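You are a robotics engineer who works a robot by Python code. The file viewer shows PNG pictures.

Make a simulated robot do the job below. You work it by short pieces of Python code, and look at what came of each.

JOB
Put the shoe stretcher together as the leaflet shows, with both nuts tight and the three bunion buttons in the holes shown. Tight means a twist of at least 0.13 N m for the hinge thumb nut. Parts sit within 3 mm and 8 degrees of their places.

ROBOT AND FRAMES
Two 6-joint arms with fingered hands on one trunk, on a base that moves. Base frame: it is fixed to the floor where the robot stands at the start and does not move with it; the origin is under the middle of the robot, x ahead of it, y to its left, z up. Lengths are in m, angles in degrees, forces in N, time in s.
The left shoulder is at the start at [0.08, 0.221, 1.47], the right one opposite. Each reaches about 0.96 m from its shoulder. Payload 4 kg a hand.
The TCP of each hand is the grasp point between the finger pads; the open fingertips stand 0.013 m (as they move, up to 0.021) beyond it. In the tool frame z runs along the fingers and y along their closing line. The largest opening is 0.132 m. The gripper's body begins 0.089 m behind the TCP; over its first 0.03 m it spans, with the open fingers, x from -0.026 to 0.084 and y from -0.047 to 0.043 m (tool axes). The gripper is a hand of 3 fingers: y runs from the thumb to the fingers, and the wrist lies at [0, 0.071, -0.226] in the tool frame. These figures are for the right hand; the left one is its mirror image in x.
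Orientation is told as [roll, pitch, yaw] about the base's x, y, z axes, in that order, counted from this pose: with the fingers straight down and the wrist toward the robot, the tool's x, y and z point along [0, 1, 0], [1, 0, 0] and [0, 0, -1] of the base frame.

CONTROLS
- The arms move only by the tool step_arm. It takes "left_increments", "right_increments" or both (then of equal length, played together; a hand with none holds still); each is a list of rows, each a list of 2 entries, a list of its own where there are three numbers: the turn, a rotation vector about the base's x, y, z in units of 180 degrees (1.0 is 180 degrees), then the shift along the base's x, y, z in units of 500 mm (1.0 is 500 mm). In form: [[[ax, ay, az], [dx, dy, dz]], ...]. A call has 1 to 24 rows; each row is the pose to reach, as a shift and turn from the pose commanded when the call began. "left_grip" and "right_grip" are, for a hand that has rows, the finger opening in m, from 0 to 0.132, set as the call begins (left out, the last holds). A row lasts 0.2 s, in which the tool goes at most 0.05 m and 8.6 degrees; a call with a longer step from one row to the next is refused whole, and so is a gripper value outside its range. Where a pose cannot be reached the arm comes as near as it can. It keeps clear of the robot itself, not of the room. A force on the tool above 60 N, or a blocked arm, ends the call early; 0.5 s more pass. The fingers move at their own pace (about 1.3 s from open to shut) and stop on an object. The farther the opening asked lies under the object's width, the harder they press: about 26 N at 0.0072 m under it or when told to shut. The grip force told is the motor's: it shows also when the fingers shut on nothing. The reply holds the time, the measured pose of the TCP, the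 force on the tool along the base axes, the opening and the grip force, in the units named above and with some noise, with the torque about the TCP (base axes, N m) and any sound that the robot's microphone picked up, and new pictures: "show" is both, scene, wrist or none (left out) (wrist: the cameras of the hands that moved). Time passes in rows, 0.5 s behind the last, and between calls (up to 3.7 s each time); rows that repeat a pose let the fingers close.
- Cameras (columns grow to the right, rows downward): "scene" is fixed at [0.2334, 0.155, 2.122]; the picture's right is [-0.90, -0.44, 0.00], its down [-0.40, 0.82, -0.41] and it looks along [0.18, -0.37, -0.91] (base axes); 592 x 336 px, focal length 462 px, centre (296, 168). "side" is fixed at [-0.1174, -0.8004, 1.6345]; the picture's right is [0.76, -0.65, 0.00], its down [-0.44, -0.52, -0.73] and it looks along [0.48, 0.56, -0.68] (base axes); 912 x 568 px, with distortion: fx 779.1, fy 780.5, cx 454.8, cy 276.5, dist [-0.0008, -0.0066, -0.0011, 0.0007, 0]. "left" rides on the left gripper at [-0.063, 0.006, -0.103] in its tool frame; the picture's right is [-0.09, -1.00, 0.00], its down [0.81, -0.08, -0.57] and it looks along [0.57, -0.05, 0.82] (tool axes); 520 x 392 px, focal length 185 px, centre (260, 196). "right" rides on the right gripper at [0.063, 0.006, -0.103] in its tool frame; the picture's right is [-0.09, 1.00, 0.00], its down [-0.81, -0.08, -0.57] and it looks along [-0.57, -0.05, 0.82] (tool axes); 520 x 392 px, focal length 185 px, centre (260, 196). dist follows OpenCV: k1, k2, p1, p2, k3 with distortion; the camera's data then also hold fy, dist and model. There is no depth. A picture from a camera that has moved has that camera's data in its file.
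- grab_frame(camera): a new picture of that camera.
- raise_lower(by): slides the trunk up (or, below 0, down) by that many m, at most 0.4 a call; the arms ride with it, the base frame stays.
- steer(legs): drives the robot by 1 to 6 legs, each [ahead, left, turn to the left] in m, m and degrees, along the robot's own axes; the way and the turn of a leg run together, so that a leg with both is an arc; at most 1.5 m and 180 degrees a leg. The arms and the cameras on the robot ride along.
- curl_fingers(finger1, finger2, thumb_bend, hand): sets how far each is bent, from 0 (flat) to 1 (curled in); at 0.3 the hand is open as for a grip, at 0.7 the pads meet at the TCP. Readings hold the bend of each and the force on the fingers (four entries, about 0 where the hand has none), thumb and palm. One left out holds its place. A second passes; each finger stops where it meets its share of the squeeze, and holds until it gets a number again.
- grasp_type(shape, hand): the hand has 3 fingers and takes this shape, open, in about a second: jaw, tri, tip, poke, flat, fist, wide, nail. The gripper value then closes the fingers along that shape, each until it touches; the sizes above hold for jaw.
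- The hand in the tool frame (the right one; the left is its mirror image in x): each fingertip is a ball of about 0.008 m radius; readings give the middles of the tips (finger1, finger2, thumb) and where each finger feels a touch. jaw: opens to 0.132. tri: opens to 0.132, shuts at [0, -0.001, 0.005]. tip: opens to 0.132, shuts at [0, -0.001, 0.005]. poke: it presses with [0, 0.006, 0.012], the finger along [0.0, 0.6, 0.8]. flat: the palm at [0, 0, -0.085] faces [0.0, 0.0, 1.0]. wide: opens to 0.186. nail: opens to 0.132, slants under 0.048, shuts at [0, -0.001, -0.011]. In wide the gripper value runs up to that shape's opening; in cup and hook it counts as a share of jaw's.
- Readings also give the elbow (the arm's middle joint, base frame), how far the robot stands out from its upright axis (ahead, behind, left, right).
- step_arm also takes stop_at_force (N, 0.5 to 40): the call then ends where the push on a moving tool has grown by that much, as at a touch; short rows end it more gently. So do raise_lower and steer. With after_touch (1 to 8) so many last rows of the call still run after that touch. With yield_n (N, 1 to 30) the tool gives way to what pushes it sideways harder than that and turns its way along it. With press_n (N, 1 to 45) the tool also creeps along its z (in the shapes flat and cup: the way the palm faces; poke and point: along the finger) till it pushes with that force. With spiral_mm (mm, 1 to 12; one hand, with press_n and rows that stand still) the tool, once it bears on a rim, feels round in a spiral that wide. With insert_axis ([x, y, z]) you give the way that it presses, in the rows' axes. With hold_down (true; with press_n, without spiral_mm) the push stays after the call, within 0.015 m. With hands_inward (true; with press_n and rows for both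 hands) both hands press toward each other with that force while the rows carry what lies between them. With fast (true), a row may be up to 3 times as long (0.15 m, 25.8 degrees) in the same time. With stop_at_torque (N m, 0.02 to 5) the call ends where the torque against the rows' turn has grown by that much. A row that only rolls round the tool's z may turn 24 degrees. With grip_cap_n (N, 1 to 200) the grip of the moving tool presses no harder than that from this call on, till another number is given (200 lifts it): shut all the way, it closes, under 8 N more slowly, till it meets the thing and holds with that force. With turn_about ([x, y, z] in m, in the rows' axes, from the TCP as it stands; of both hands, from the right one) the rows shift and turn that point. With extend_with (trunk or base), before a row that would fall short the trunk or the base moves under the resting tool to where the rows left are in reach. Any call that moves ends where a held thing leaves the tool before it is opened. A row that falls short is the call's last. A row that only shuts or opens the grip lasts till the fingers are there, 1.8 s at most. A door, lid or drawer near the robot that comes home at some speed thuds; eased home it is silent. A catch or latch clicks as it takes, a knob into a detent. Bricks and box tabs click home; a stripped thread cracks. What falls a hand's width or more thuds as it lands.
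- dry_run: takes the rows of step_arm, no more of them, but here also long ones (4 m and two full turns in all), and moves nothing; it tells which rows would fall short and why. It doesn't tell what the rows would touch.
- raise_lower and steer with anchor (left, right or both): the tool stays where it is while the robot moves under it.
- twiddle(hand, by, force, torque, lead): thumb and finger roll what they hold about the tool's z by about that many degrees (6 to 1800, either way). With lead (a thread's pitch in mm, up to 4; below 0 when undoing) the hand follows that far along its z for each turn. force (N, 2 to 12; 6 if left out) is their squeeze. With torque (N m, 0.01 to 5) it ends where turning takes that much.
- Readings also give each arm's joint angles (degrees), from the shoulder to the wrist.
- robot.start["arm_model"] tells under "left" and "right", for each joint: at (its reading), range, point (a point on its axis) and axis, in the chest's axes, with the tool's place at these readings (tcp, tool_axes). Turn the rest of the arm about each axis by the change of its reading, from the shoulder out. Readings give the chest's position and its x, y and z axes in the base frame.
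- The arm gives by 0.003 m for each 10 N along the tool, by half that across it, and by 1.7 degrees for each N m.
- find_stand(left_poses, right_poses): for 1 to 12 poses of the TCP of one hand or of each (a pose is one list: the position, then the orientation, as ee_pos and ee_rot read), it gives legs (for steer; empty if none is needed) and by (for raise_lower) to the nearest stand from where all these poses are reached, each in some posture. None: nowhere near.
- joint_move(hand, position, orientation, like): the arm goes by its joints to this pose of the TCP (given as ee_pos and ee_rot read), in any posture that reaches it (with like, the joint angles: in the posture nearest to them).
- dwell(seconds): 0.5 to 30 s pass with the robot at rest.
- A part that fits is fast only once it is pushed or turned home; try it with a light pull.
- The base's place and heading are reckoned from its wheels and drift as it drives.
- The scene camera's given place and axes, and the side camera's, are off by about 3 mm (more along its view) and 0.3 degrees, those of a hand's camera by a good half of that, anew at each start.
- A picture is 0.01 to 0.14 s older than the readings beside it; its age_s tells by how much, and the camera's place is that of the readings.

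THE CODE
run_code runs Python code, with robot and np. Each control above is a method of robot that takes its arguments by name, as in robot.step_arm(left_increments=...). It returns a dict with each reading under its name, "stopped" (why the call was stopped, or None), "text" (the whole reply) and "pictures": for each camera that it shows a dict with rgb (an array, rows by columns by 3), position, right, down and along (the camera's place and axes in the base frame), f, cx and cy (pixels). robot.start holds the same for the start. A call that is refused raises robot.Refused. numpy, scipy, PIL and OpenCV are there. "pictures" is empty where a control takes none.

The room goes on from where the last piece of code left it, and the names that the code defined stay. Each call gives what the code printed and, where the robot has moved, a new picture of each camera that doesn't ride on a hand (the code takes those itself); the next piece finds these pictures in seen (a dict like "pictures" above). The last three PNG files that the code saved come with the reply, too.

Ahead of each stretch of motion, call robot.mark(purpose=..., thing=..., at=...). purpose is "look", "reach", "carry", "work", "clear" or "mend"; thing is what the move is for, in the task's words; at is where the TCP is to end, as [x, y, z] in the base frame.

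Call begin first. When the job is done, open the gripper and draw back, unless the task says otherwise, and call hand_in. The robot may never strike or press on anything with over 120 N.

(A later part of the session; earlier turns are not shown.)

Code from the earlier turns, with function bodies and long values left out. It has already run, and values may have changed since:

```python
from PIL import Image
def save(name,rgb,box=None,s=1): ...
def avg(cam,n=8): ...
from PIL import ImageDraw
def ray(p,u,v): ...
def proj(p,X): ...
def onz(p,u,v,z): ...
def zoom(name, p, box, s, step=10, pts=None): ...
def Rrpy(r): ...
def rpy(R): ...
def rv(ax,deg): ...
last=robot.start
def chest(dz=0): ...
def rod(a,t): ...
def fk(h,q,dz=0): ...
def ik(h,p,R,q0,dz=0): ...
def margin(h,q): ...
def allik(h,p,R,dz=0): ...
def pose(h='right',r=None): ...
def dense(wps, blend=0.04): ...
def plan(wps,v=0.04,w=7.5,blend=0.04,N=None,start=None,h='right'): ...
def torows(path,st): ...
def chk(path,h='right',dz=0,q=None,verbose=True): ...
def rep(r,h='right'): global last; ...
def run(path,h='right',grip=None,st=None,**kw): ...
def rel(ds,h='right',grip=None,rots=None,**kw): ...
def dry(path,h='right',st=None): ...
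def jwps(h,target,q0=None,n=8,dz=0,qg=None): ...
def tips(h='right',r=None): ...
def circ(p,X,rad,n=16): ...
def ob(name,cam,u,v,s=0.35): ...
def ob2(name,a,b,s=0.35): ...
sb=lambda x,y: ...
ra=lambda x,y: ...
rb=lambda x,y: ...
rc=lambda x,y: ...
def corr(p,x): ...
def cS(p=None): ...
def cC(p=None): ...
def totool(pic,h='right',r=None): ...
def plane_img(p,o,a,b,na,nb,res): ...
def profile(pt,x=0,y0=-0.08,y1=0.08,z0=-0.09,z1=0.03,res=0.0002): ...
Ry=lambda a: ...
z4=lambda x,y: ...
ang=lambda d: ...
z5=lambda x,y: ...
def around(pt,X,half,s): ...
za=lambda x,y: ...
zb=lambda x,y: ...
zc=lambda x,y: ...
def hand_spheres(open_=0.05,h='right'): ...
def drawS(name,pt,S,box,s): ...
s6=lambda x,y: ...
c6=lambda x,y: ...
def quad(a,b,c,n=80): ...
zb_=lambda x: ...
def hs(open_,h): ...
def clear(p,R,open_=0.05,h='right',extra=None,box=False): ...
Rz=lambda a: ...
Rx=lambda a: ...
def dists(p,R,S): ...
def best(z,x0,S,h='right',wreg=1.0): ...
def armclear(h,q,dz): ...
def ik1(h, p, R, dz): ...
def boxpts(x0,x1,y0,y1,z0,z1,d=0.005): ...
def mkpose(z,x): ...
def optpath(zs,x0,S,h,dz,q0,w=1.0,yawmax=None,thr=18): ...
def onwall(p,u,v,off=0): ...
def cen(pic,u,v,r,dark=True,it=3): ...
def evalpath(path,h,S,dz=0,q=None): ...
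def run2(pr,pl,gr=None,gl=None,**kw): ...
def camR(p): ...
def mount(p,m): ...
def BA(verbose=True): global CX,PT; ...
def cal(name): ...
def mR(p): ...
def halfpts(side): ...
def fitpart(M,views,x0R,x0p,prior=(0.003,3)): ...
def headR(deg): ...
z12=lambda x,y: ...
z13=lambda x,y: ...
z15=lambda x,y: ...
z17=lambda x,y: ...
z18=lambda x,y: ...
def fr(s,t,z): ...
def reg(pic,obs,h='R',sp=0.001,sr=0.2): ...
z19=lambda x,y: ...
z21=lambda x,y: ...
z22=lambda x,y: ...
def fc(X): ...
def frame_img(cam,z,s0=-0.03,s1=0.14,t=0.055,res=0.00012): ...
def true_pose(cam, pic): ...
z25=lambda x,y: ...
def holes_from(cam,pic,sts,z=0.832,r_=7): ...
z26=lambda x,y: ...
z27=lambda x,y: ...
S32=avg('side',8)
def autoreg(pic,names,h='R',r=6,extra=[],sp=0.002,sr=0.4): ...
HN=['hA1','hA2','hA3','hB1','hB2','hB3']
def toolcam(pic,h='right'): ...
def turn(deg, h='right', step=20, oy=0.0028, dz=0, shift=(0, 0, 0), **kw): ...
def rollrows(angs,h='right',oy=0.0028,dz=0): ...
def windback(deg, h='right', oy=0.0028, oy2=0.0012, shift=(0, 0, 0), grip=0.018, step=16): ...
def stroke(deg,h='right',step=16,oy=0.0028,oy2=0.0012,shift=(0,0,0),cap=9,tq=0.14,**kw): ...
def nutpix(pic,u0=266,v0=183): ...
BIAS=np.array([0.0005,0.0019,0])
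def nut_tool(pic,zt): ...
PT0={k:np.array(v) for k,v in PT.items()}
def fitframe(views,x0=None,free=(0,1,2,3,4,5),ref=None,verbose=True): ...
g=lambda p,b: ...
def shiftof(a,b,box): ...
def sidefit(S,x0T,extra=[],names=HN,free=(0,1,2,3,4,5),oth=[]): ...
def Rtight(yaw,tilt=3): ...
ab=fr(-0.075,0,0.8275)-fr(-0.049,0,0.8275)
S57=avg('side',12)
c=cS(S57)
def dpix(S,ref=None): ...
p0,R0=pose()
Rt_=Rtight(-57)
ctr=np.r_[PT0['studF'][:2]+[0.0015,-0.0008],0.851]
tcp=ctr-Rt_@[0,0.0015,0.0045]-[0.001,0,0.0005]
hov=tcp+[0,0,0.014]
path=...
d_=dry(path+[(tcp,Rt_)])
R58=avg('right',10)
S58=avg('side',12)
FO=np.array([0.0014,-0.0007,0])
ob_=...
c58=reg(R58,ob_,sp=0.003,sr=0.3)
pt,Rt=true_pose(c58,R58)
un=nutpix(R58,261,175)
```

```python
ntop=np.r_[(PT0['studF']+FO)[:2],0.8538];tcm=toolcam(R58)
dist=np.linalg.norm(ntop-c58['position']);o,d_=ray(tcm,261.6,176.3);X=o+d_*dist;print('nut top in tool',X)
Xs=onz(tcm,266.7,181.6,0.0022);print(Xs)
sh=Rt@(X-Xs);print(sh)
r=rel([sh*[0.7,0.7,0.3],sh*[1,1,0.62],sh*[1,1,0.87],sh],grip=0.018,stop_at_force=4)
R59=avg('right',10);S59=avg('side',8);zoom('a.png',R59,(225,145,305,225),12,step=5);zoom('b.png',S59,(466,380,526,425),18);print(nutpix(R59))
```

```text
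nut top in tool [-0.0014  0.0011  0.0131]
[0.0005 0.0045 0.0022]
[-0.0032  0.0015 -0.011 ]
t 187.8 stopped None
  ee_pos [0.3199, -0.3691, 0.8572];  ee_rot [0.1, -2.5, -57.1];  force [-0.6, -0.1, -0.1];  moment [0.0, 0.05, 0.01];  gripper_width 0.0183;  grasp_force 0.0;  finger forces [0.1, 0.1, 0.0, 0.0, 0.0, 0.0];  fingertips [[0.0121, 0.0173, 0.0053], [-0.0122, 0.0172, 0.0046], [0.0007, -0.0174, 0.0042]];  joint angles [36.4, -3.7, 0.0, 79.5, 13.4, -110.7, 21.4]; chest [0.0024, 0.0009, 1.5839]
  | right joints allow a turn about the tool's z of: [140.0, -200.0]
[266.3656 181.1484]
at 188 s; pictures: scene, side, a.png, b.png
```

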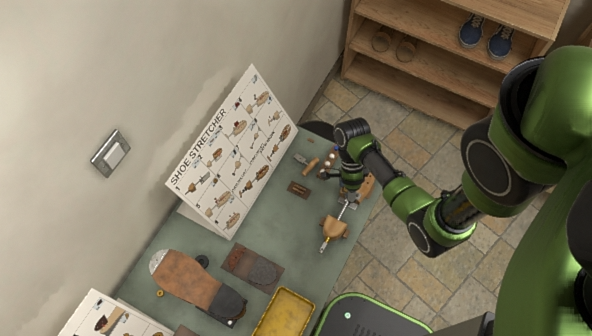

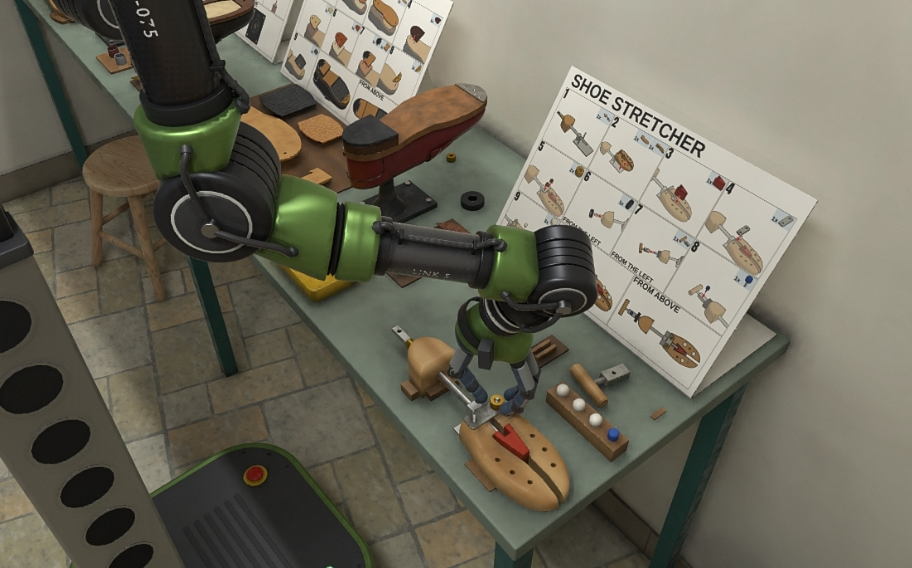

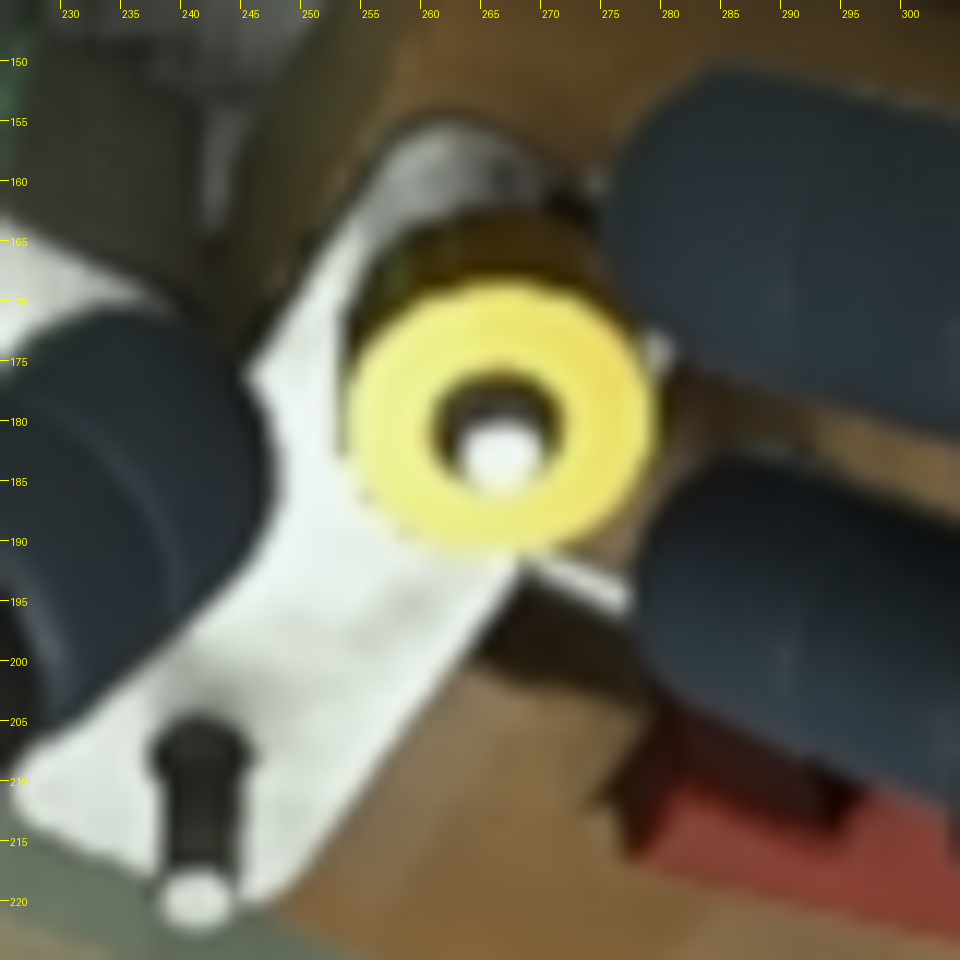

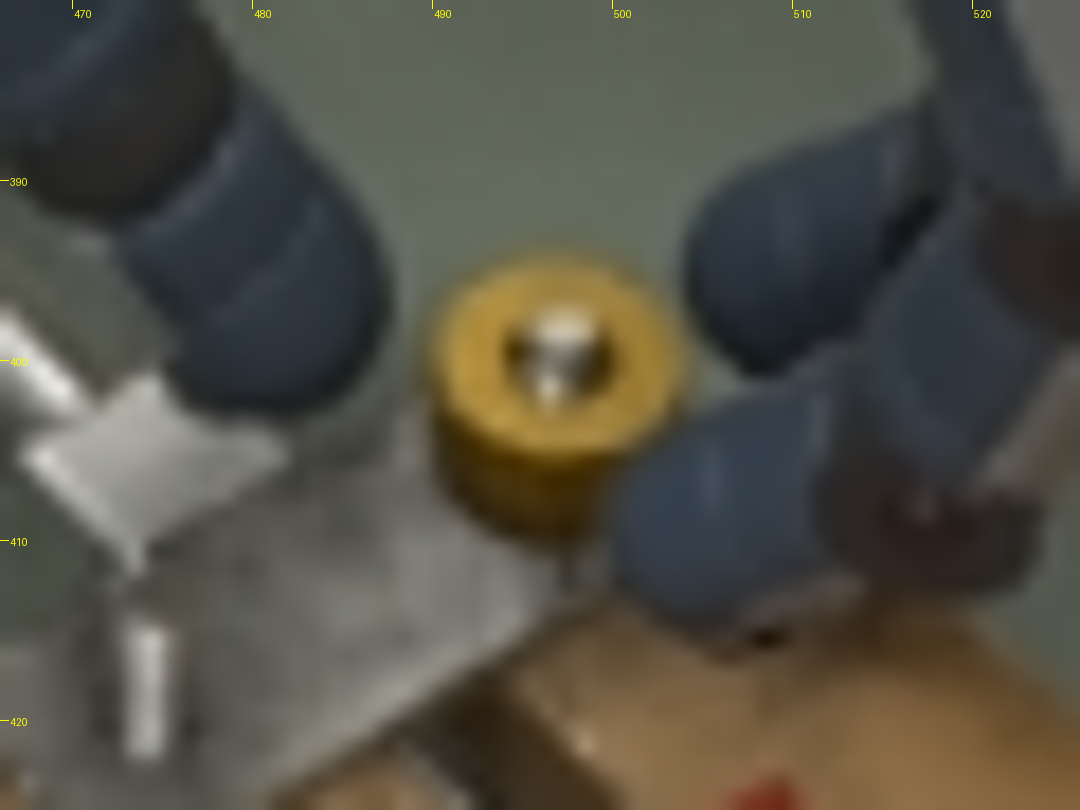

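```python
p,R=pose();s=R@[-0.0004,-0.0002,0]
r=rel([s+[0,0,-z] for z in(0.001,0.002,0.003,0.0037,0.0044,0.005)],grip=0.0135,stop_at_force=2.5)
R60=avg('right',10);S60=avg('side',8);zoom('a.png',R60,(225,145,305,225),12,step=5);zoom('b.png',S60,(466,380,526,425),18);print(nutpix(R60))
```

```text
t 189.2 stopped stopped in row 4 (right hand): the force on the tool changed by as much as was asked; the commanded pose now lies on the row's line, as far along as the tool got
  ee_pos [0.3202, -0.3706, 0.8572];  ee_rot [0.2, -2.5, -57.1];  force [-0.5, 1.4, 2.4];  moment [0.01, -0.01, -0.01];  gripper_width 0.0144;  grasp_force 8.2;  finger forces [2.6, 2.0, 0.1, 0.1, 5.4, 0.0];  fingertips [[0.0122, 0.0123, 0.0044], [-0.012, 0.0119, 0.0038], [-0.0003, -0.0128, 0.0021]];  joint angles [36.5, -3.7, 0.0, 79.2, 13.4, -110.5, 21.3]; chest [0.0023, 0.0013, 1.5839]
  | right_touch: [[0.0061, 0.0088, 0.0055], [-0.007, 0.0081, 0.0054], [-0.0004, -0.0058, 0.0039]]
  | right joints allow a turn about the tool's z of: [140.0, -200.0]
  | stopped in row 4 (right hand): the force on the tool changed by as much as was asked; the commanded pose now lies on the row's line, as far along as the tool got
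[267.0868 182.1625]
at 189 s; pictures: scene, side, a.png, b.png
```

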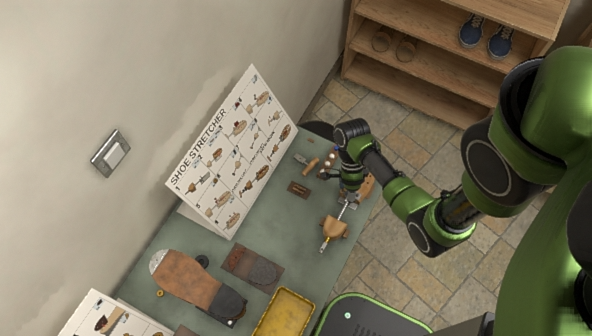

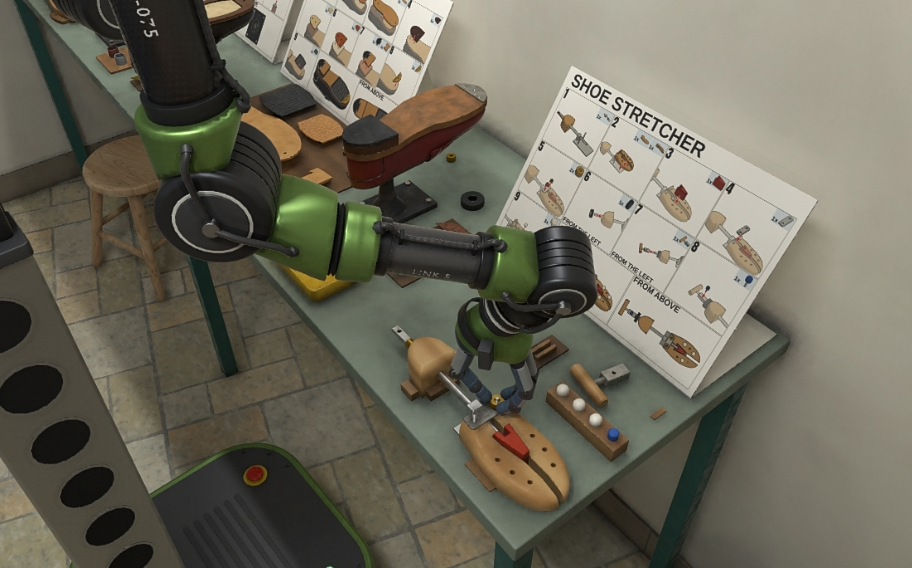

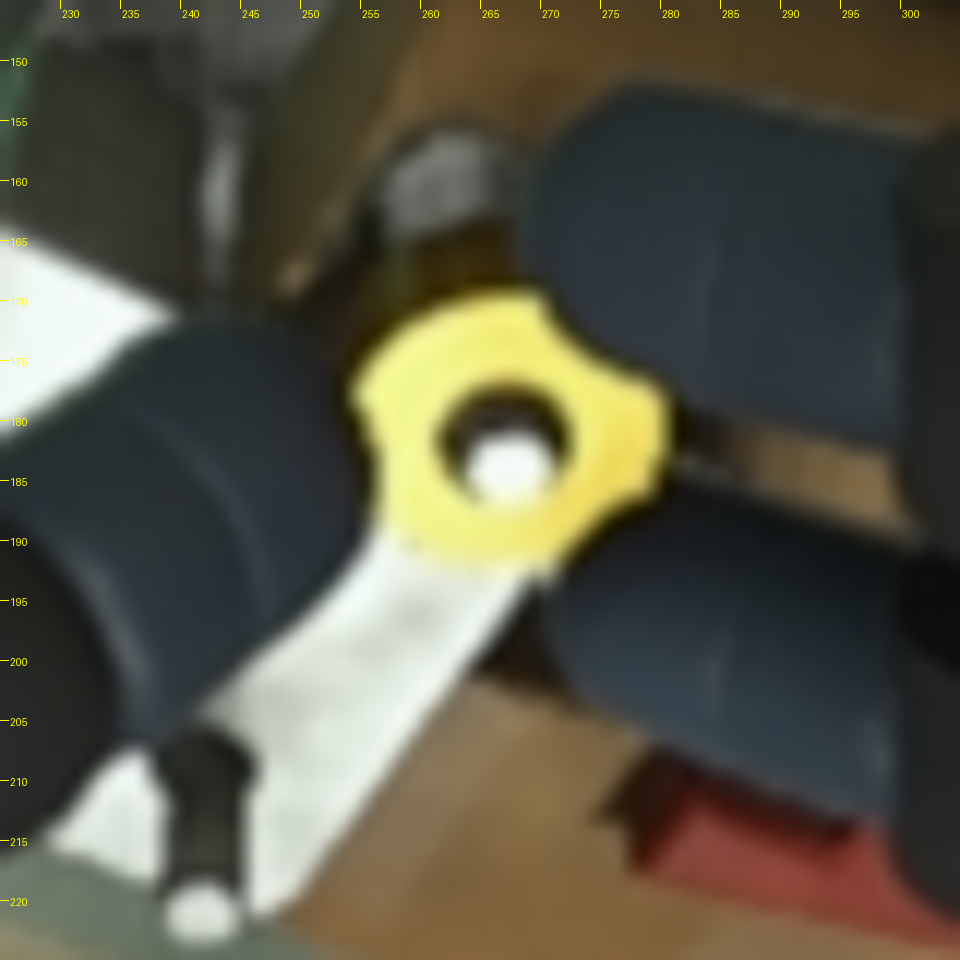

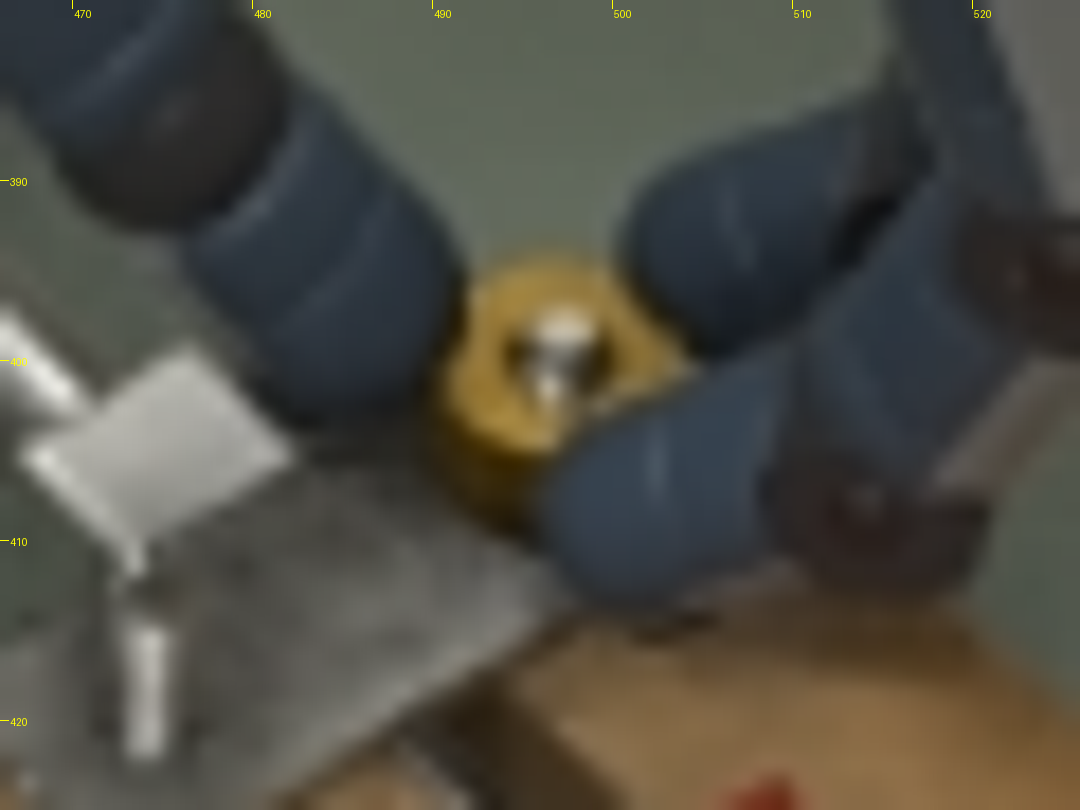

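```python
r=rel([[0,0,0],[0,0,-0.0007],[0,0,-0.0014]],grip=0.021)
R61=avg('right',10);S61=avg('side',8);zoom('a.png',R61,(225,145,305,225),12,step=5);zoom('b.png',S61,(466,380,526,425),18);print(nutpix(R61))
```

```text
t 190.8 stopped None
  ee_pos [0.3191, -0.3712, 0.855];  ee_rot [0.2, -2.5, -57.1];  force [0.2, -0.9, -0.1];  moment [-0.01, 0.0, -0.03];  gripper_width 0.0202;  grasp_force 0.0;  finger forces [0.1, 0.0, 0.0, 0.0, 0.0, 0.0];  fingertips [[0.0124, 0.0175, 0.0045], [-0.0117, 0.018, 0.0043], [0.0001, -0.0191, 0.0035]];  joint angles [36.6, -3.6, 0.0, 78.9, 13.3, -110.2, 21.1]; chest [0.0025, 0.0008, 1.5839]
  | right joints allow a turn about the tool's z of: [140.0, -200.0]
[266.5243 182.4918]
at 191 s; pictures: scene, side, a.png, b.png
```

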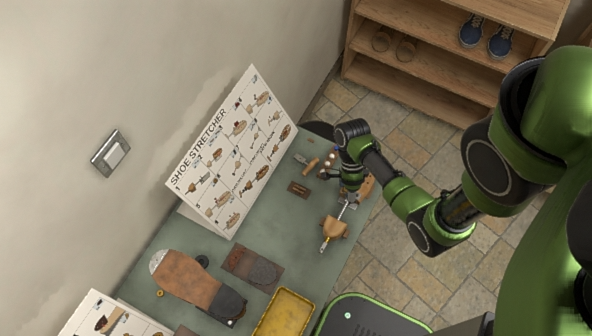

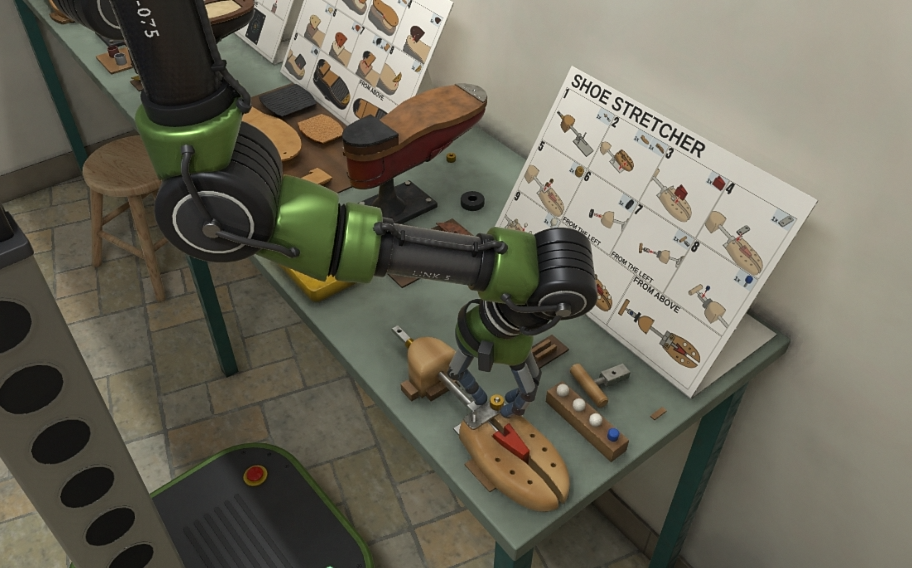

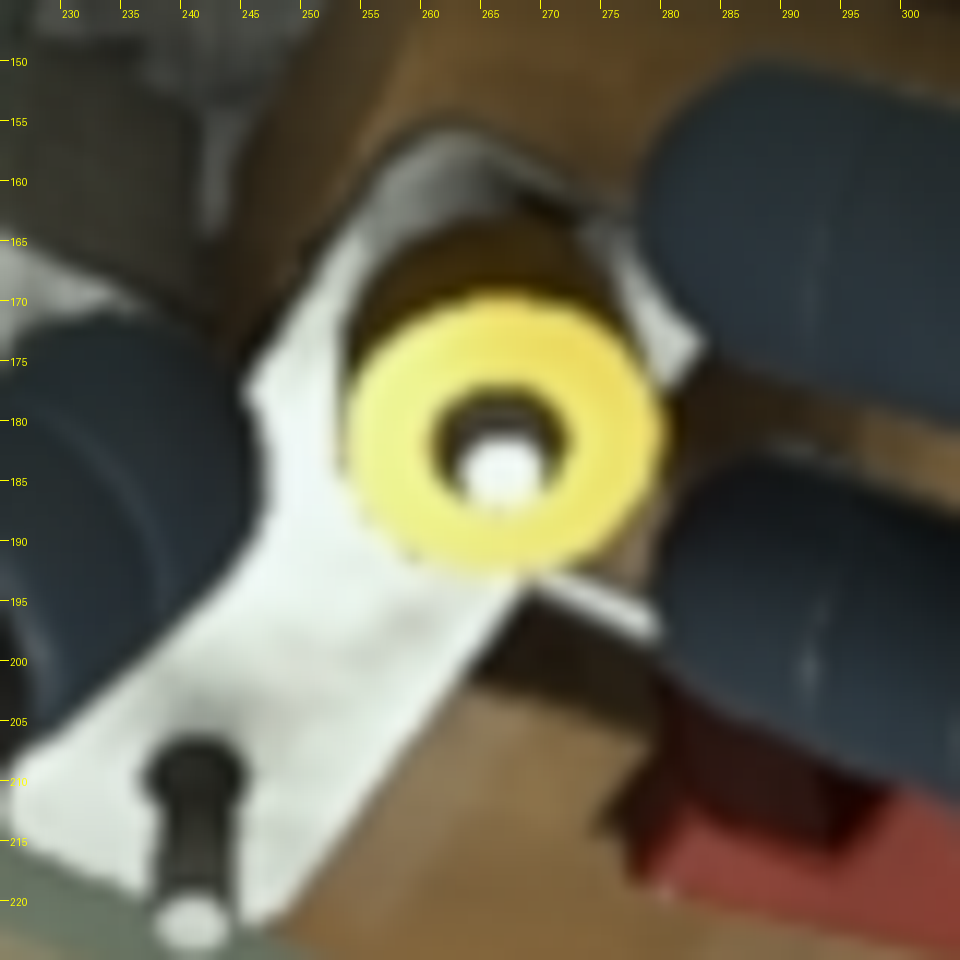

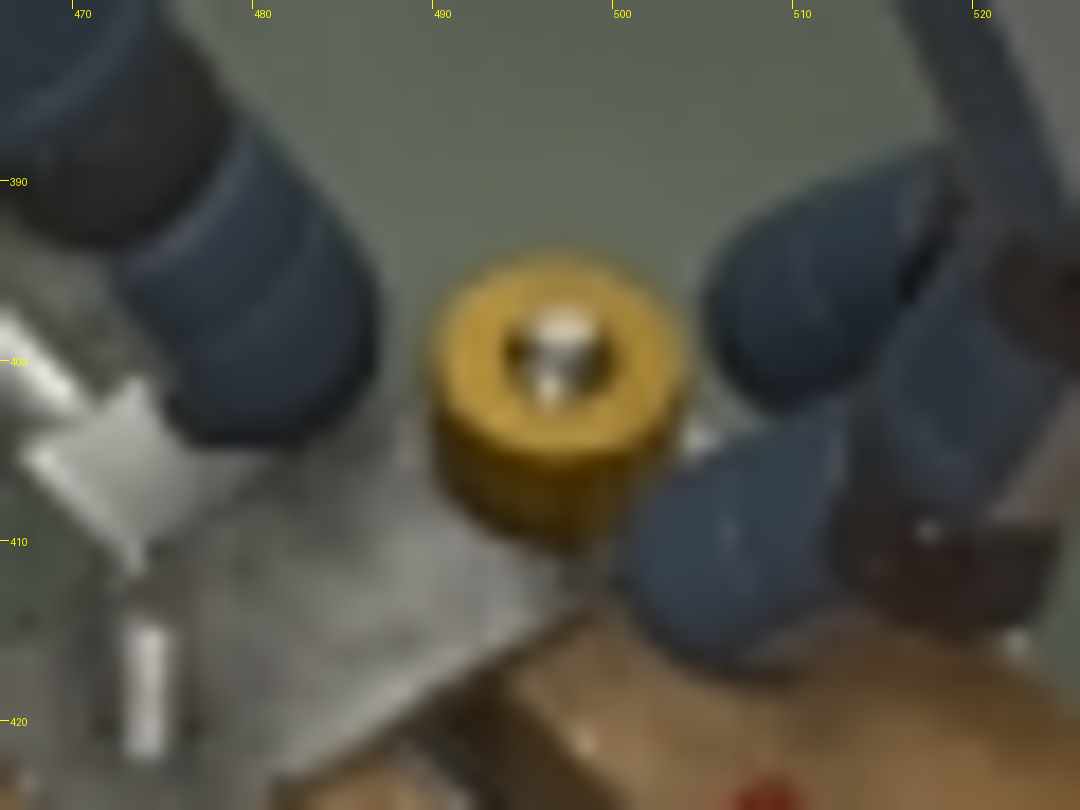

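```python
robot.mark(purpose='work',thing='first hinge thumb nut',at=[0.320,-0.370,0.855])
r=rel([[0,0,0]],grip=0.005,grip_cap_n=20)
R62=avg('right',10);S62=avg('side',8);zoom('a.png',R62,(225,145,305,225),12,step=5);zoom('b.png',S62,(466,380,526,425),18)
```

```text
t 192.2 stopped None
  ee_pos [0.3193, -0.3692, 0.8561];  ee_rot [0.1, -2.7, -57.1];  force [0.6, 3.6, 3.8];  moment [-0.07, -0.03, -0.02];  gripper_width 0.0082;  grasp_force 13.9;  finger forces [6.2, 5.7, 0.0, 0.1, 12.0, 0.0];  fingertips [[0.0113, 0.0087, 0.0034], [-0.0115, 0.0082, 0.0052], [0.0002, -0.0073, 0.0011]];  joint angles [36.5, -3.7, 0.0, 79.1, 13.3, -110.3, 21.2]; chest [0.0027, -0.0003, 1.5854]
  | left_mean force: [-0.27, -0.05, 0.17]
  | right_mean force: [0.34, 1.58, 1.07]
  | right_touch: [[0.0083, 0.0072, 0.0121], [-0.0072, 0.007, 0.0122], [-0.0002, -0.0055, 0.0041]]
  | right joints allow a turn about the tool's z of: [140.0, -200.0]
at 192 s; pictures: scene, side, a.png, b.png
```

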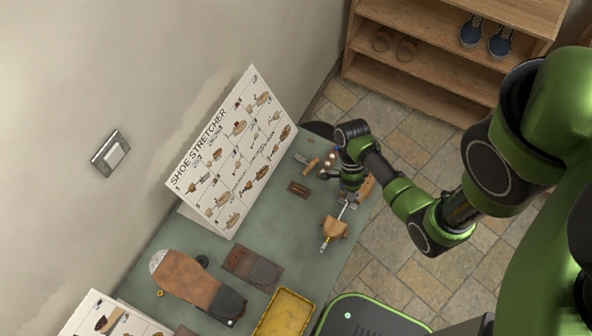

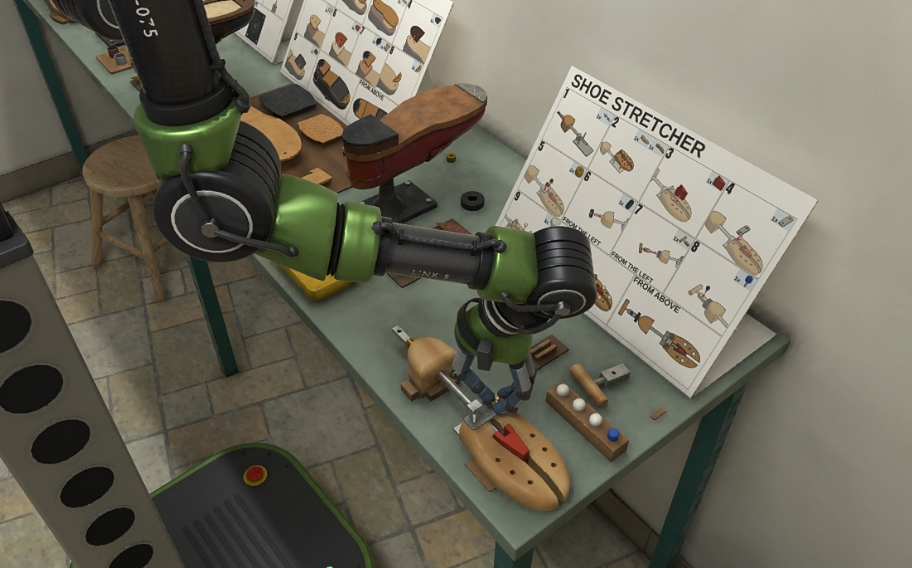

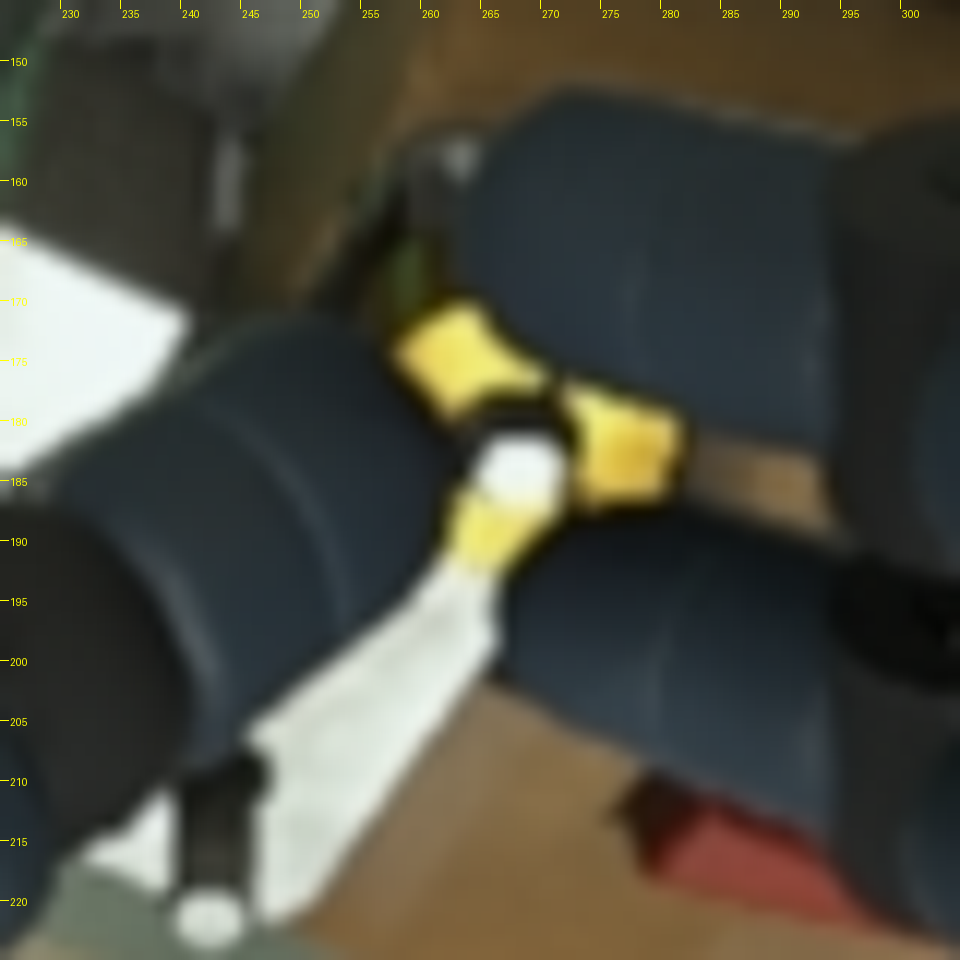

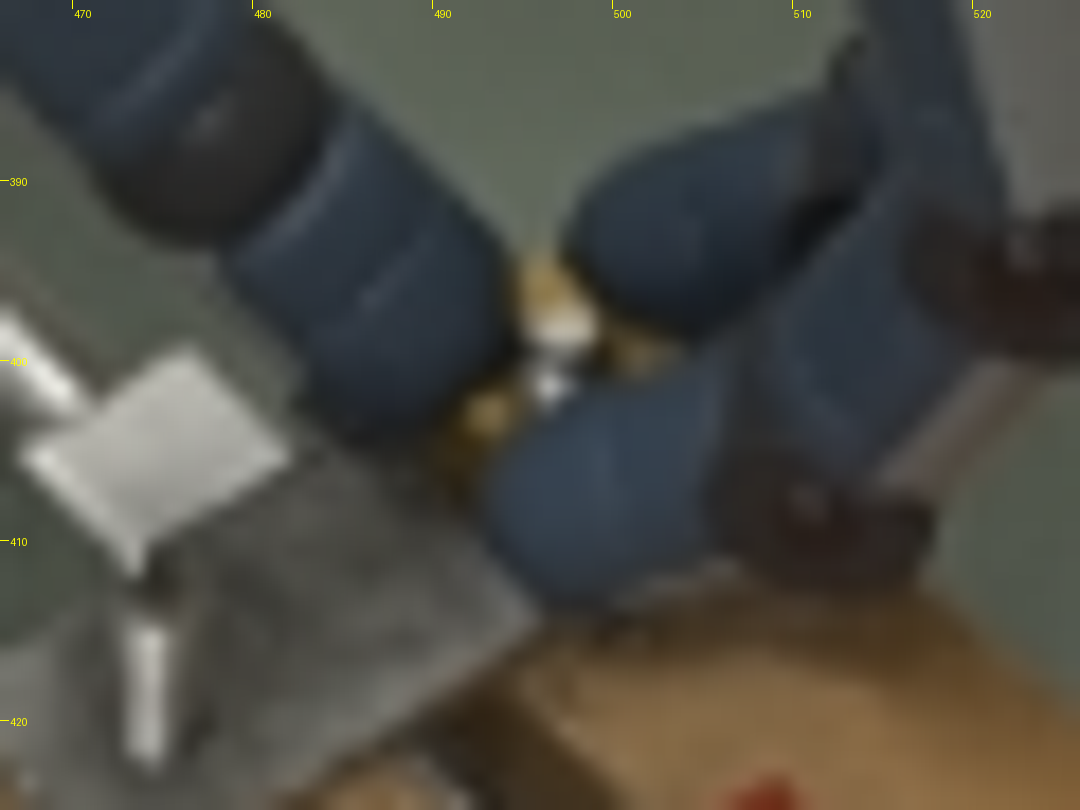

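```python
r=rep(robot.dwell(seconds=0.5));print(r['right_bend'])
R63=avg('right',10);S63=avg('side',8);zoom('a.png',R63,(205,135,325,235),9,step=5);zoom('b.png',S63,(456,370,536,430),14)
```

```text
t 192.7 stopped None
  ee_pos [0.3193, -0.3692, 0.8563];  ee_rot [0.1, -2.7, -57.1];  force [0.8, 3.3, 3.7];  moment [-0.03, -0.01, -0.02];  gripper_width 0.0074;  grasp_force 10.4;  finger forces [5.1, 4.2, 0.0, 0.0, 9.5, 0.0];  fingertips [[0.0113, 0.0087, 0.0034], [-0.0115, 0.0082, 0.0052], [-0.0003, -0.0095, 0.0019]];  joint angles [36.5, -3.7, 0.0, 79.2, 13.4, -110.4, 21.2]; chest [0.0027, -0.0004, 1.5853]
  | left_mean force: [-0.3, -0.05, -0.29]
  | right_mean force: [-0.1, 2.93, 4.25]
  | right_touch: [[0.0079, 0.0069, 0.0127], [-0.0061, 0.0067, 0.0122], [-0.0004, -0.0061, 0.004]]
[0.7, 0.7, 0.68]
at 193 s; pictures: scene, side, a.png, b.png
```

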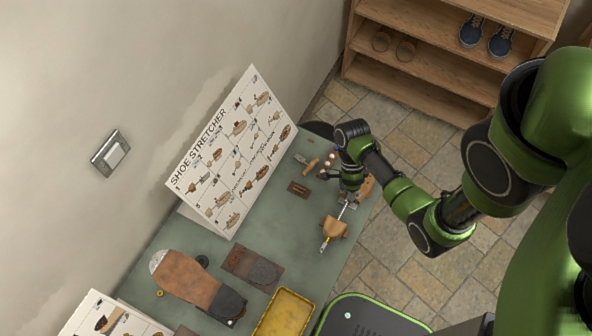

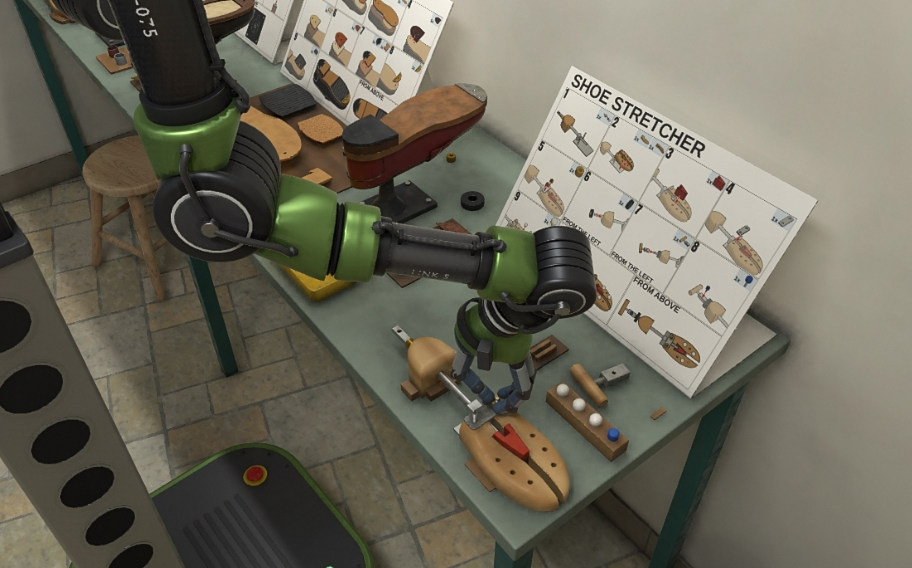

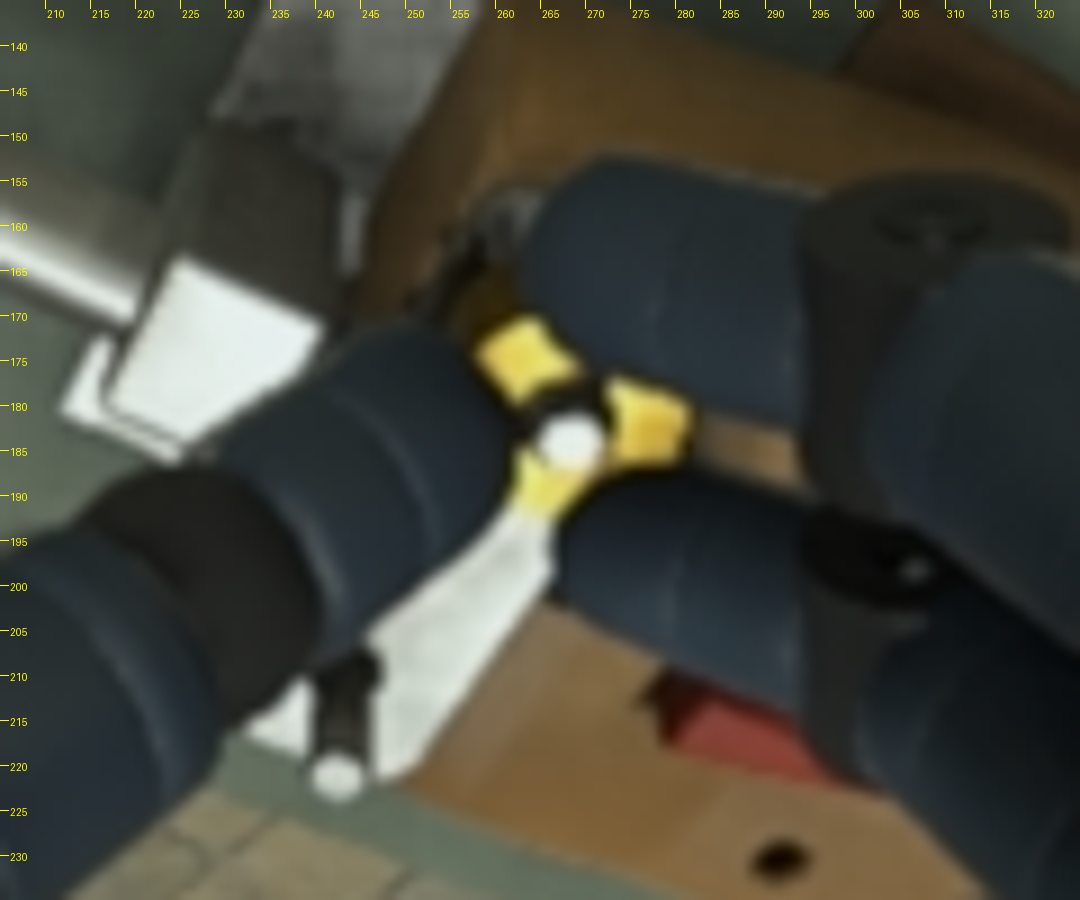

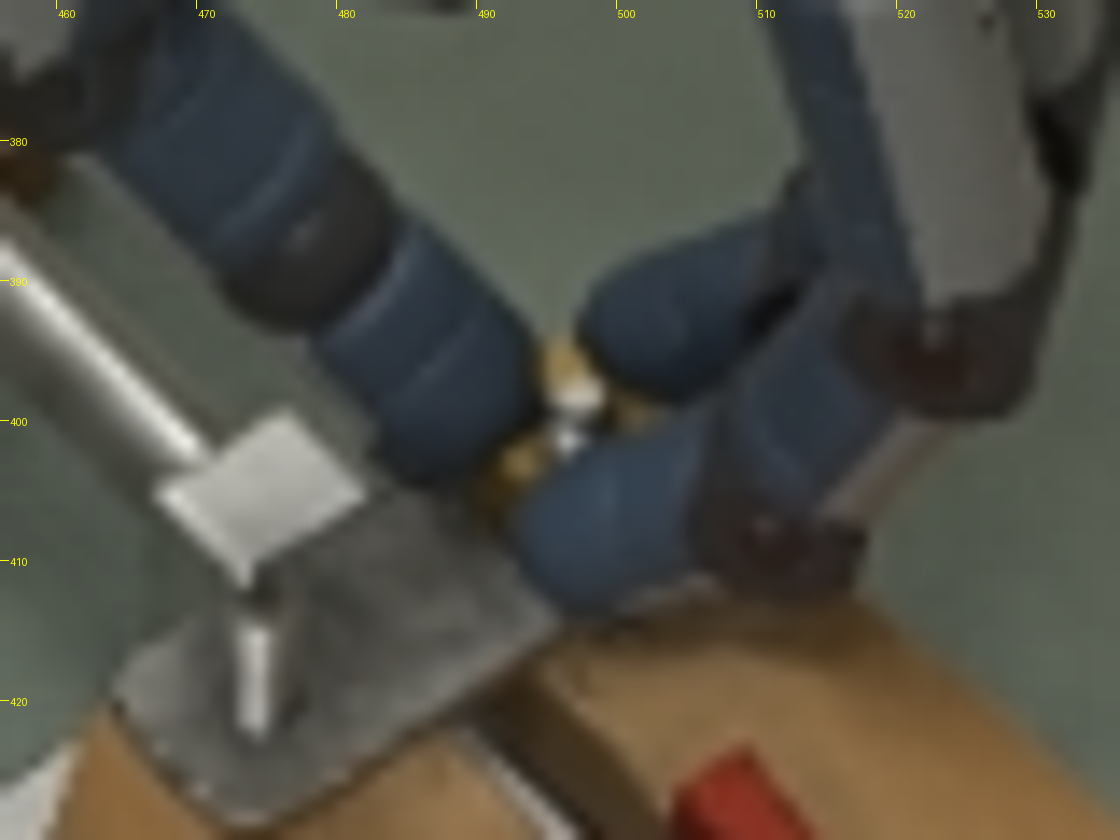

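```python
def overlay(name,S,Rpic,tipsT,uvn,zt,Rt,box=(470,378,526,424)):
    c=cS(S);ntop=onz(c,497.0,399.8,0.8538)
    nt=onz(toolcam(Rpic),*uvn,zt)-BIAS;p=ntop-Rt@nt
    s=20;zoom(name,S,box,s,step=5);im=Image.open(name);d=ImageDraw.Draw(im)
    for t in tipsT:
        X=p+Rt@np.array(t);u,v=proj(c,X);rr=0.008*780/np.linalg.norm(X-c['position'])*1.01
        d.ellipse([(u-rr-box[0])*s,(v-rr-box[1])*s,(u+rr-box[0])*s,(v+rr-box[1])*s],outline=(0,255,0))
    for z in(0,-0.010):
        P=[(tuple((proj(c,ntop+[0.0085*np.cos(a),0.0085*np.sin(a),z])-box[:2])*s)) for a in np.linspace(0,6.29,40)];d.line(P,fill=(255,0,255))
    im.save(name);print(nt)
Rt=pose()[1]
overlay('a.png',S61,R61,[[0.0124, 0.0175, 0.0045], [-0.0117, 0.018, 0.0043], [0.0001, -0.0191, 0.0035]],(266.6,181.9),0.002,Rt)
overlay('b.png',S63,R63,last['right_fingertips'],(268.0,181.8),0.002,Rt)
overlay('c.png',S60,R60,[[0.0122, 0.0123, 0.0044], [-0.012, 0.0119, 0.0038], [-0.0003, -0.0128, 0.0021]],(267.1,181.6),0.003,Rt)
```

```text
[-0.0001  0.0025  0.002 ]
[-0.0001  0.0034  0.002 ]
[-0.0005  0.0029  0.003 ]
at 193 s; pictures: a.png, b.png, c.png
```

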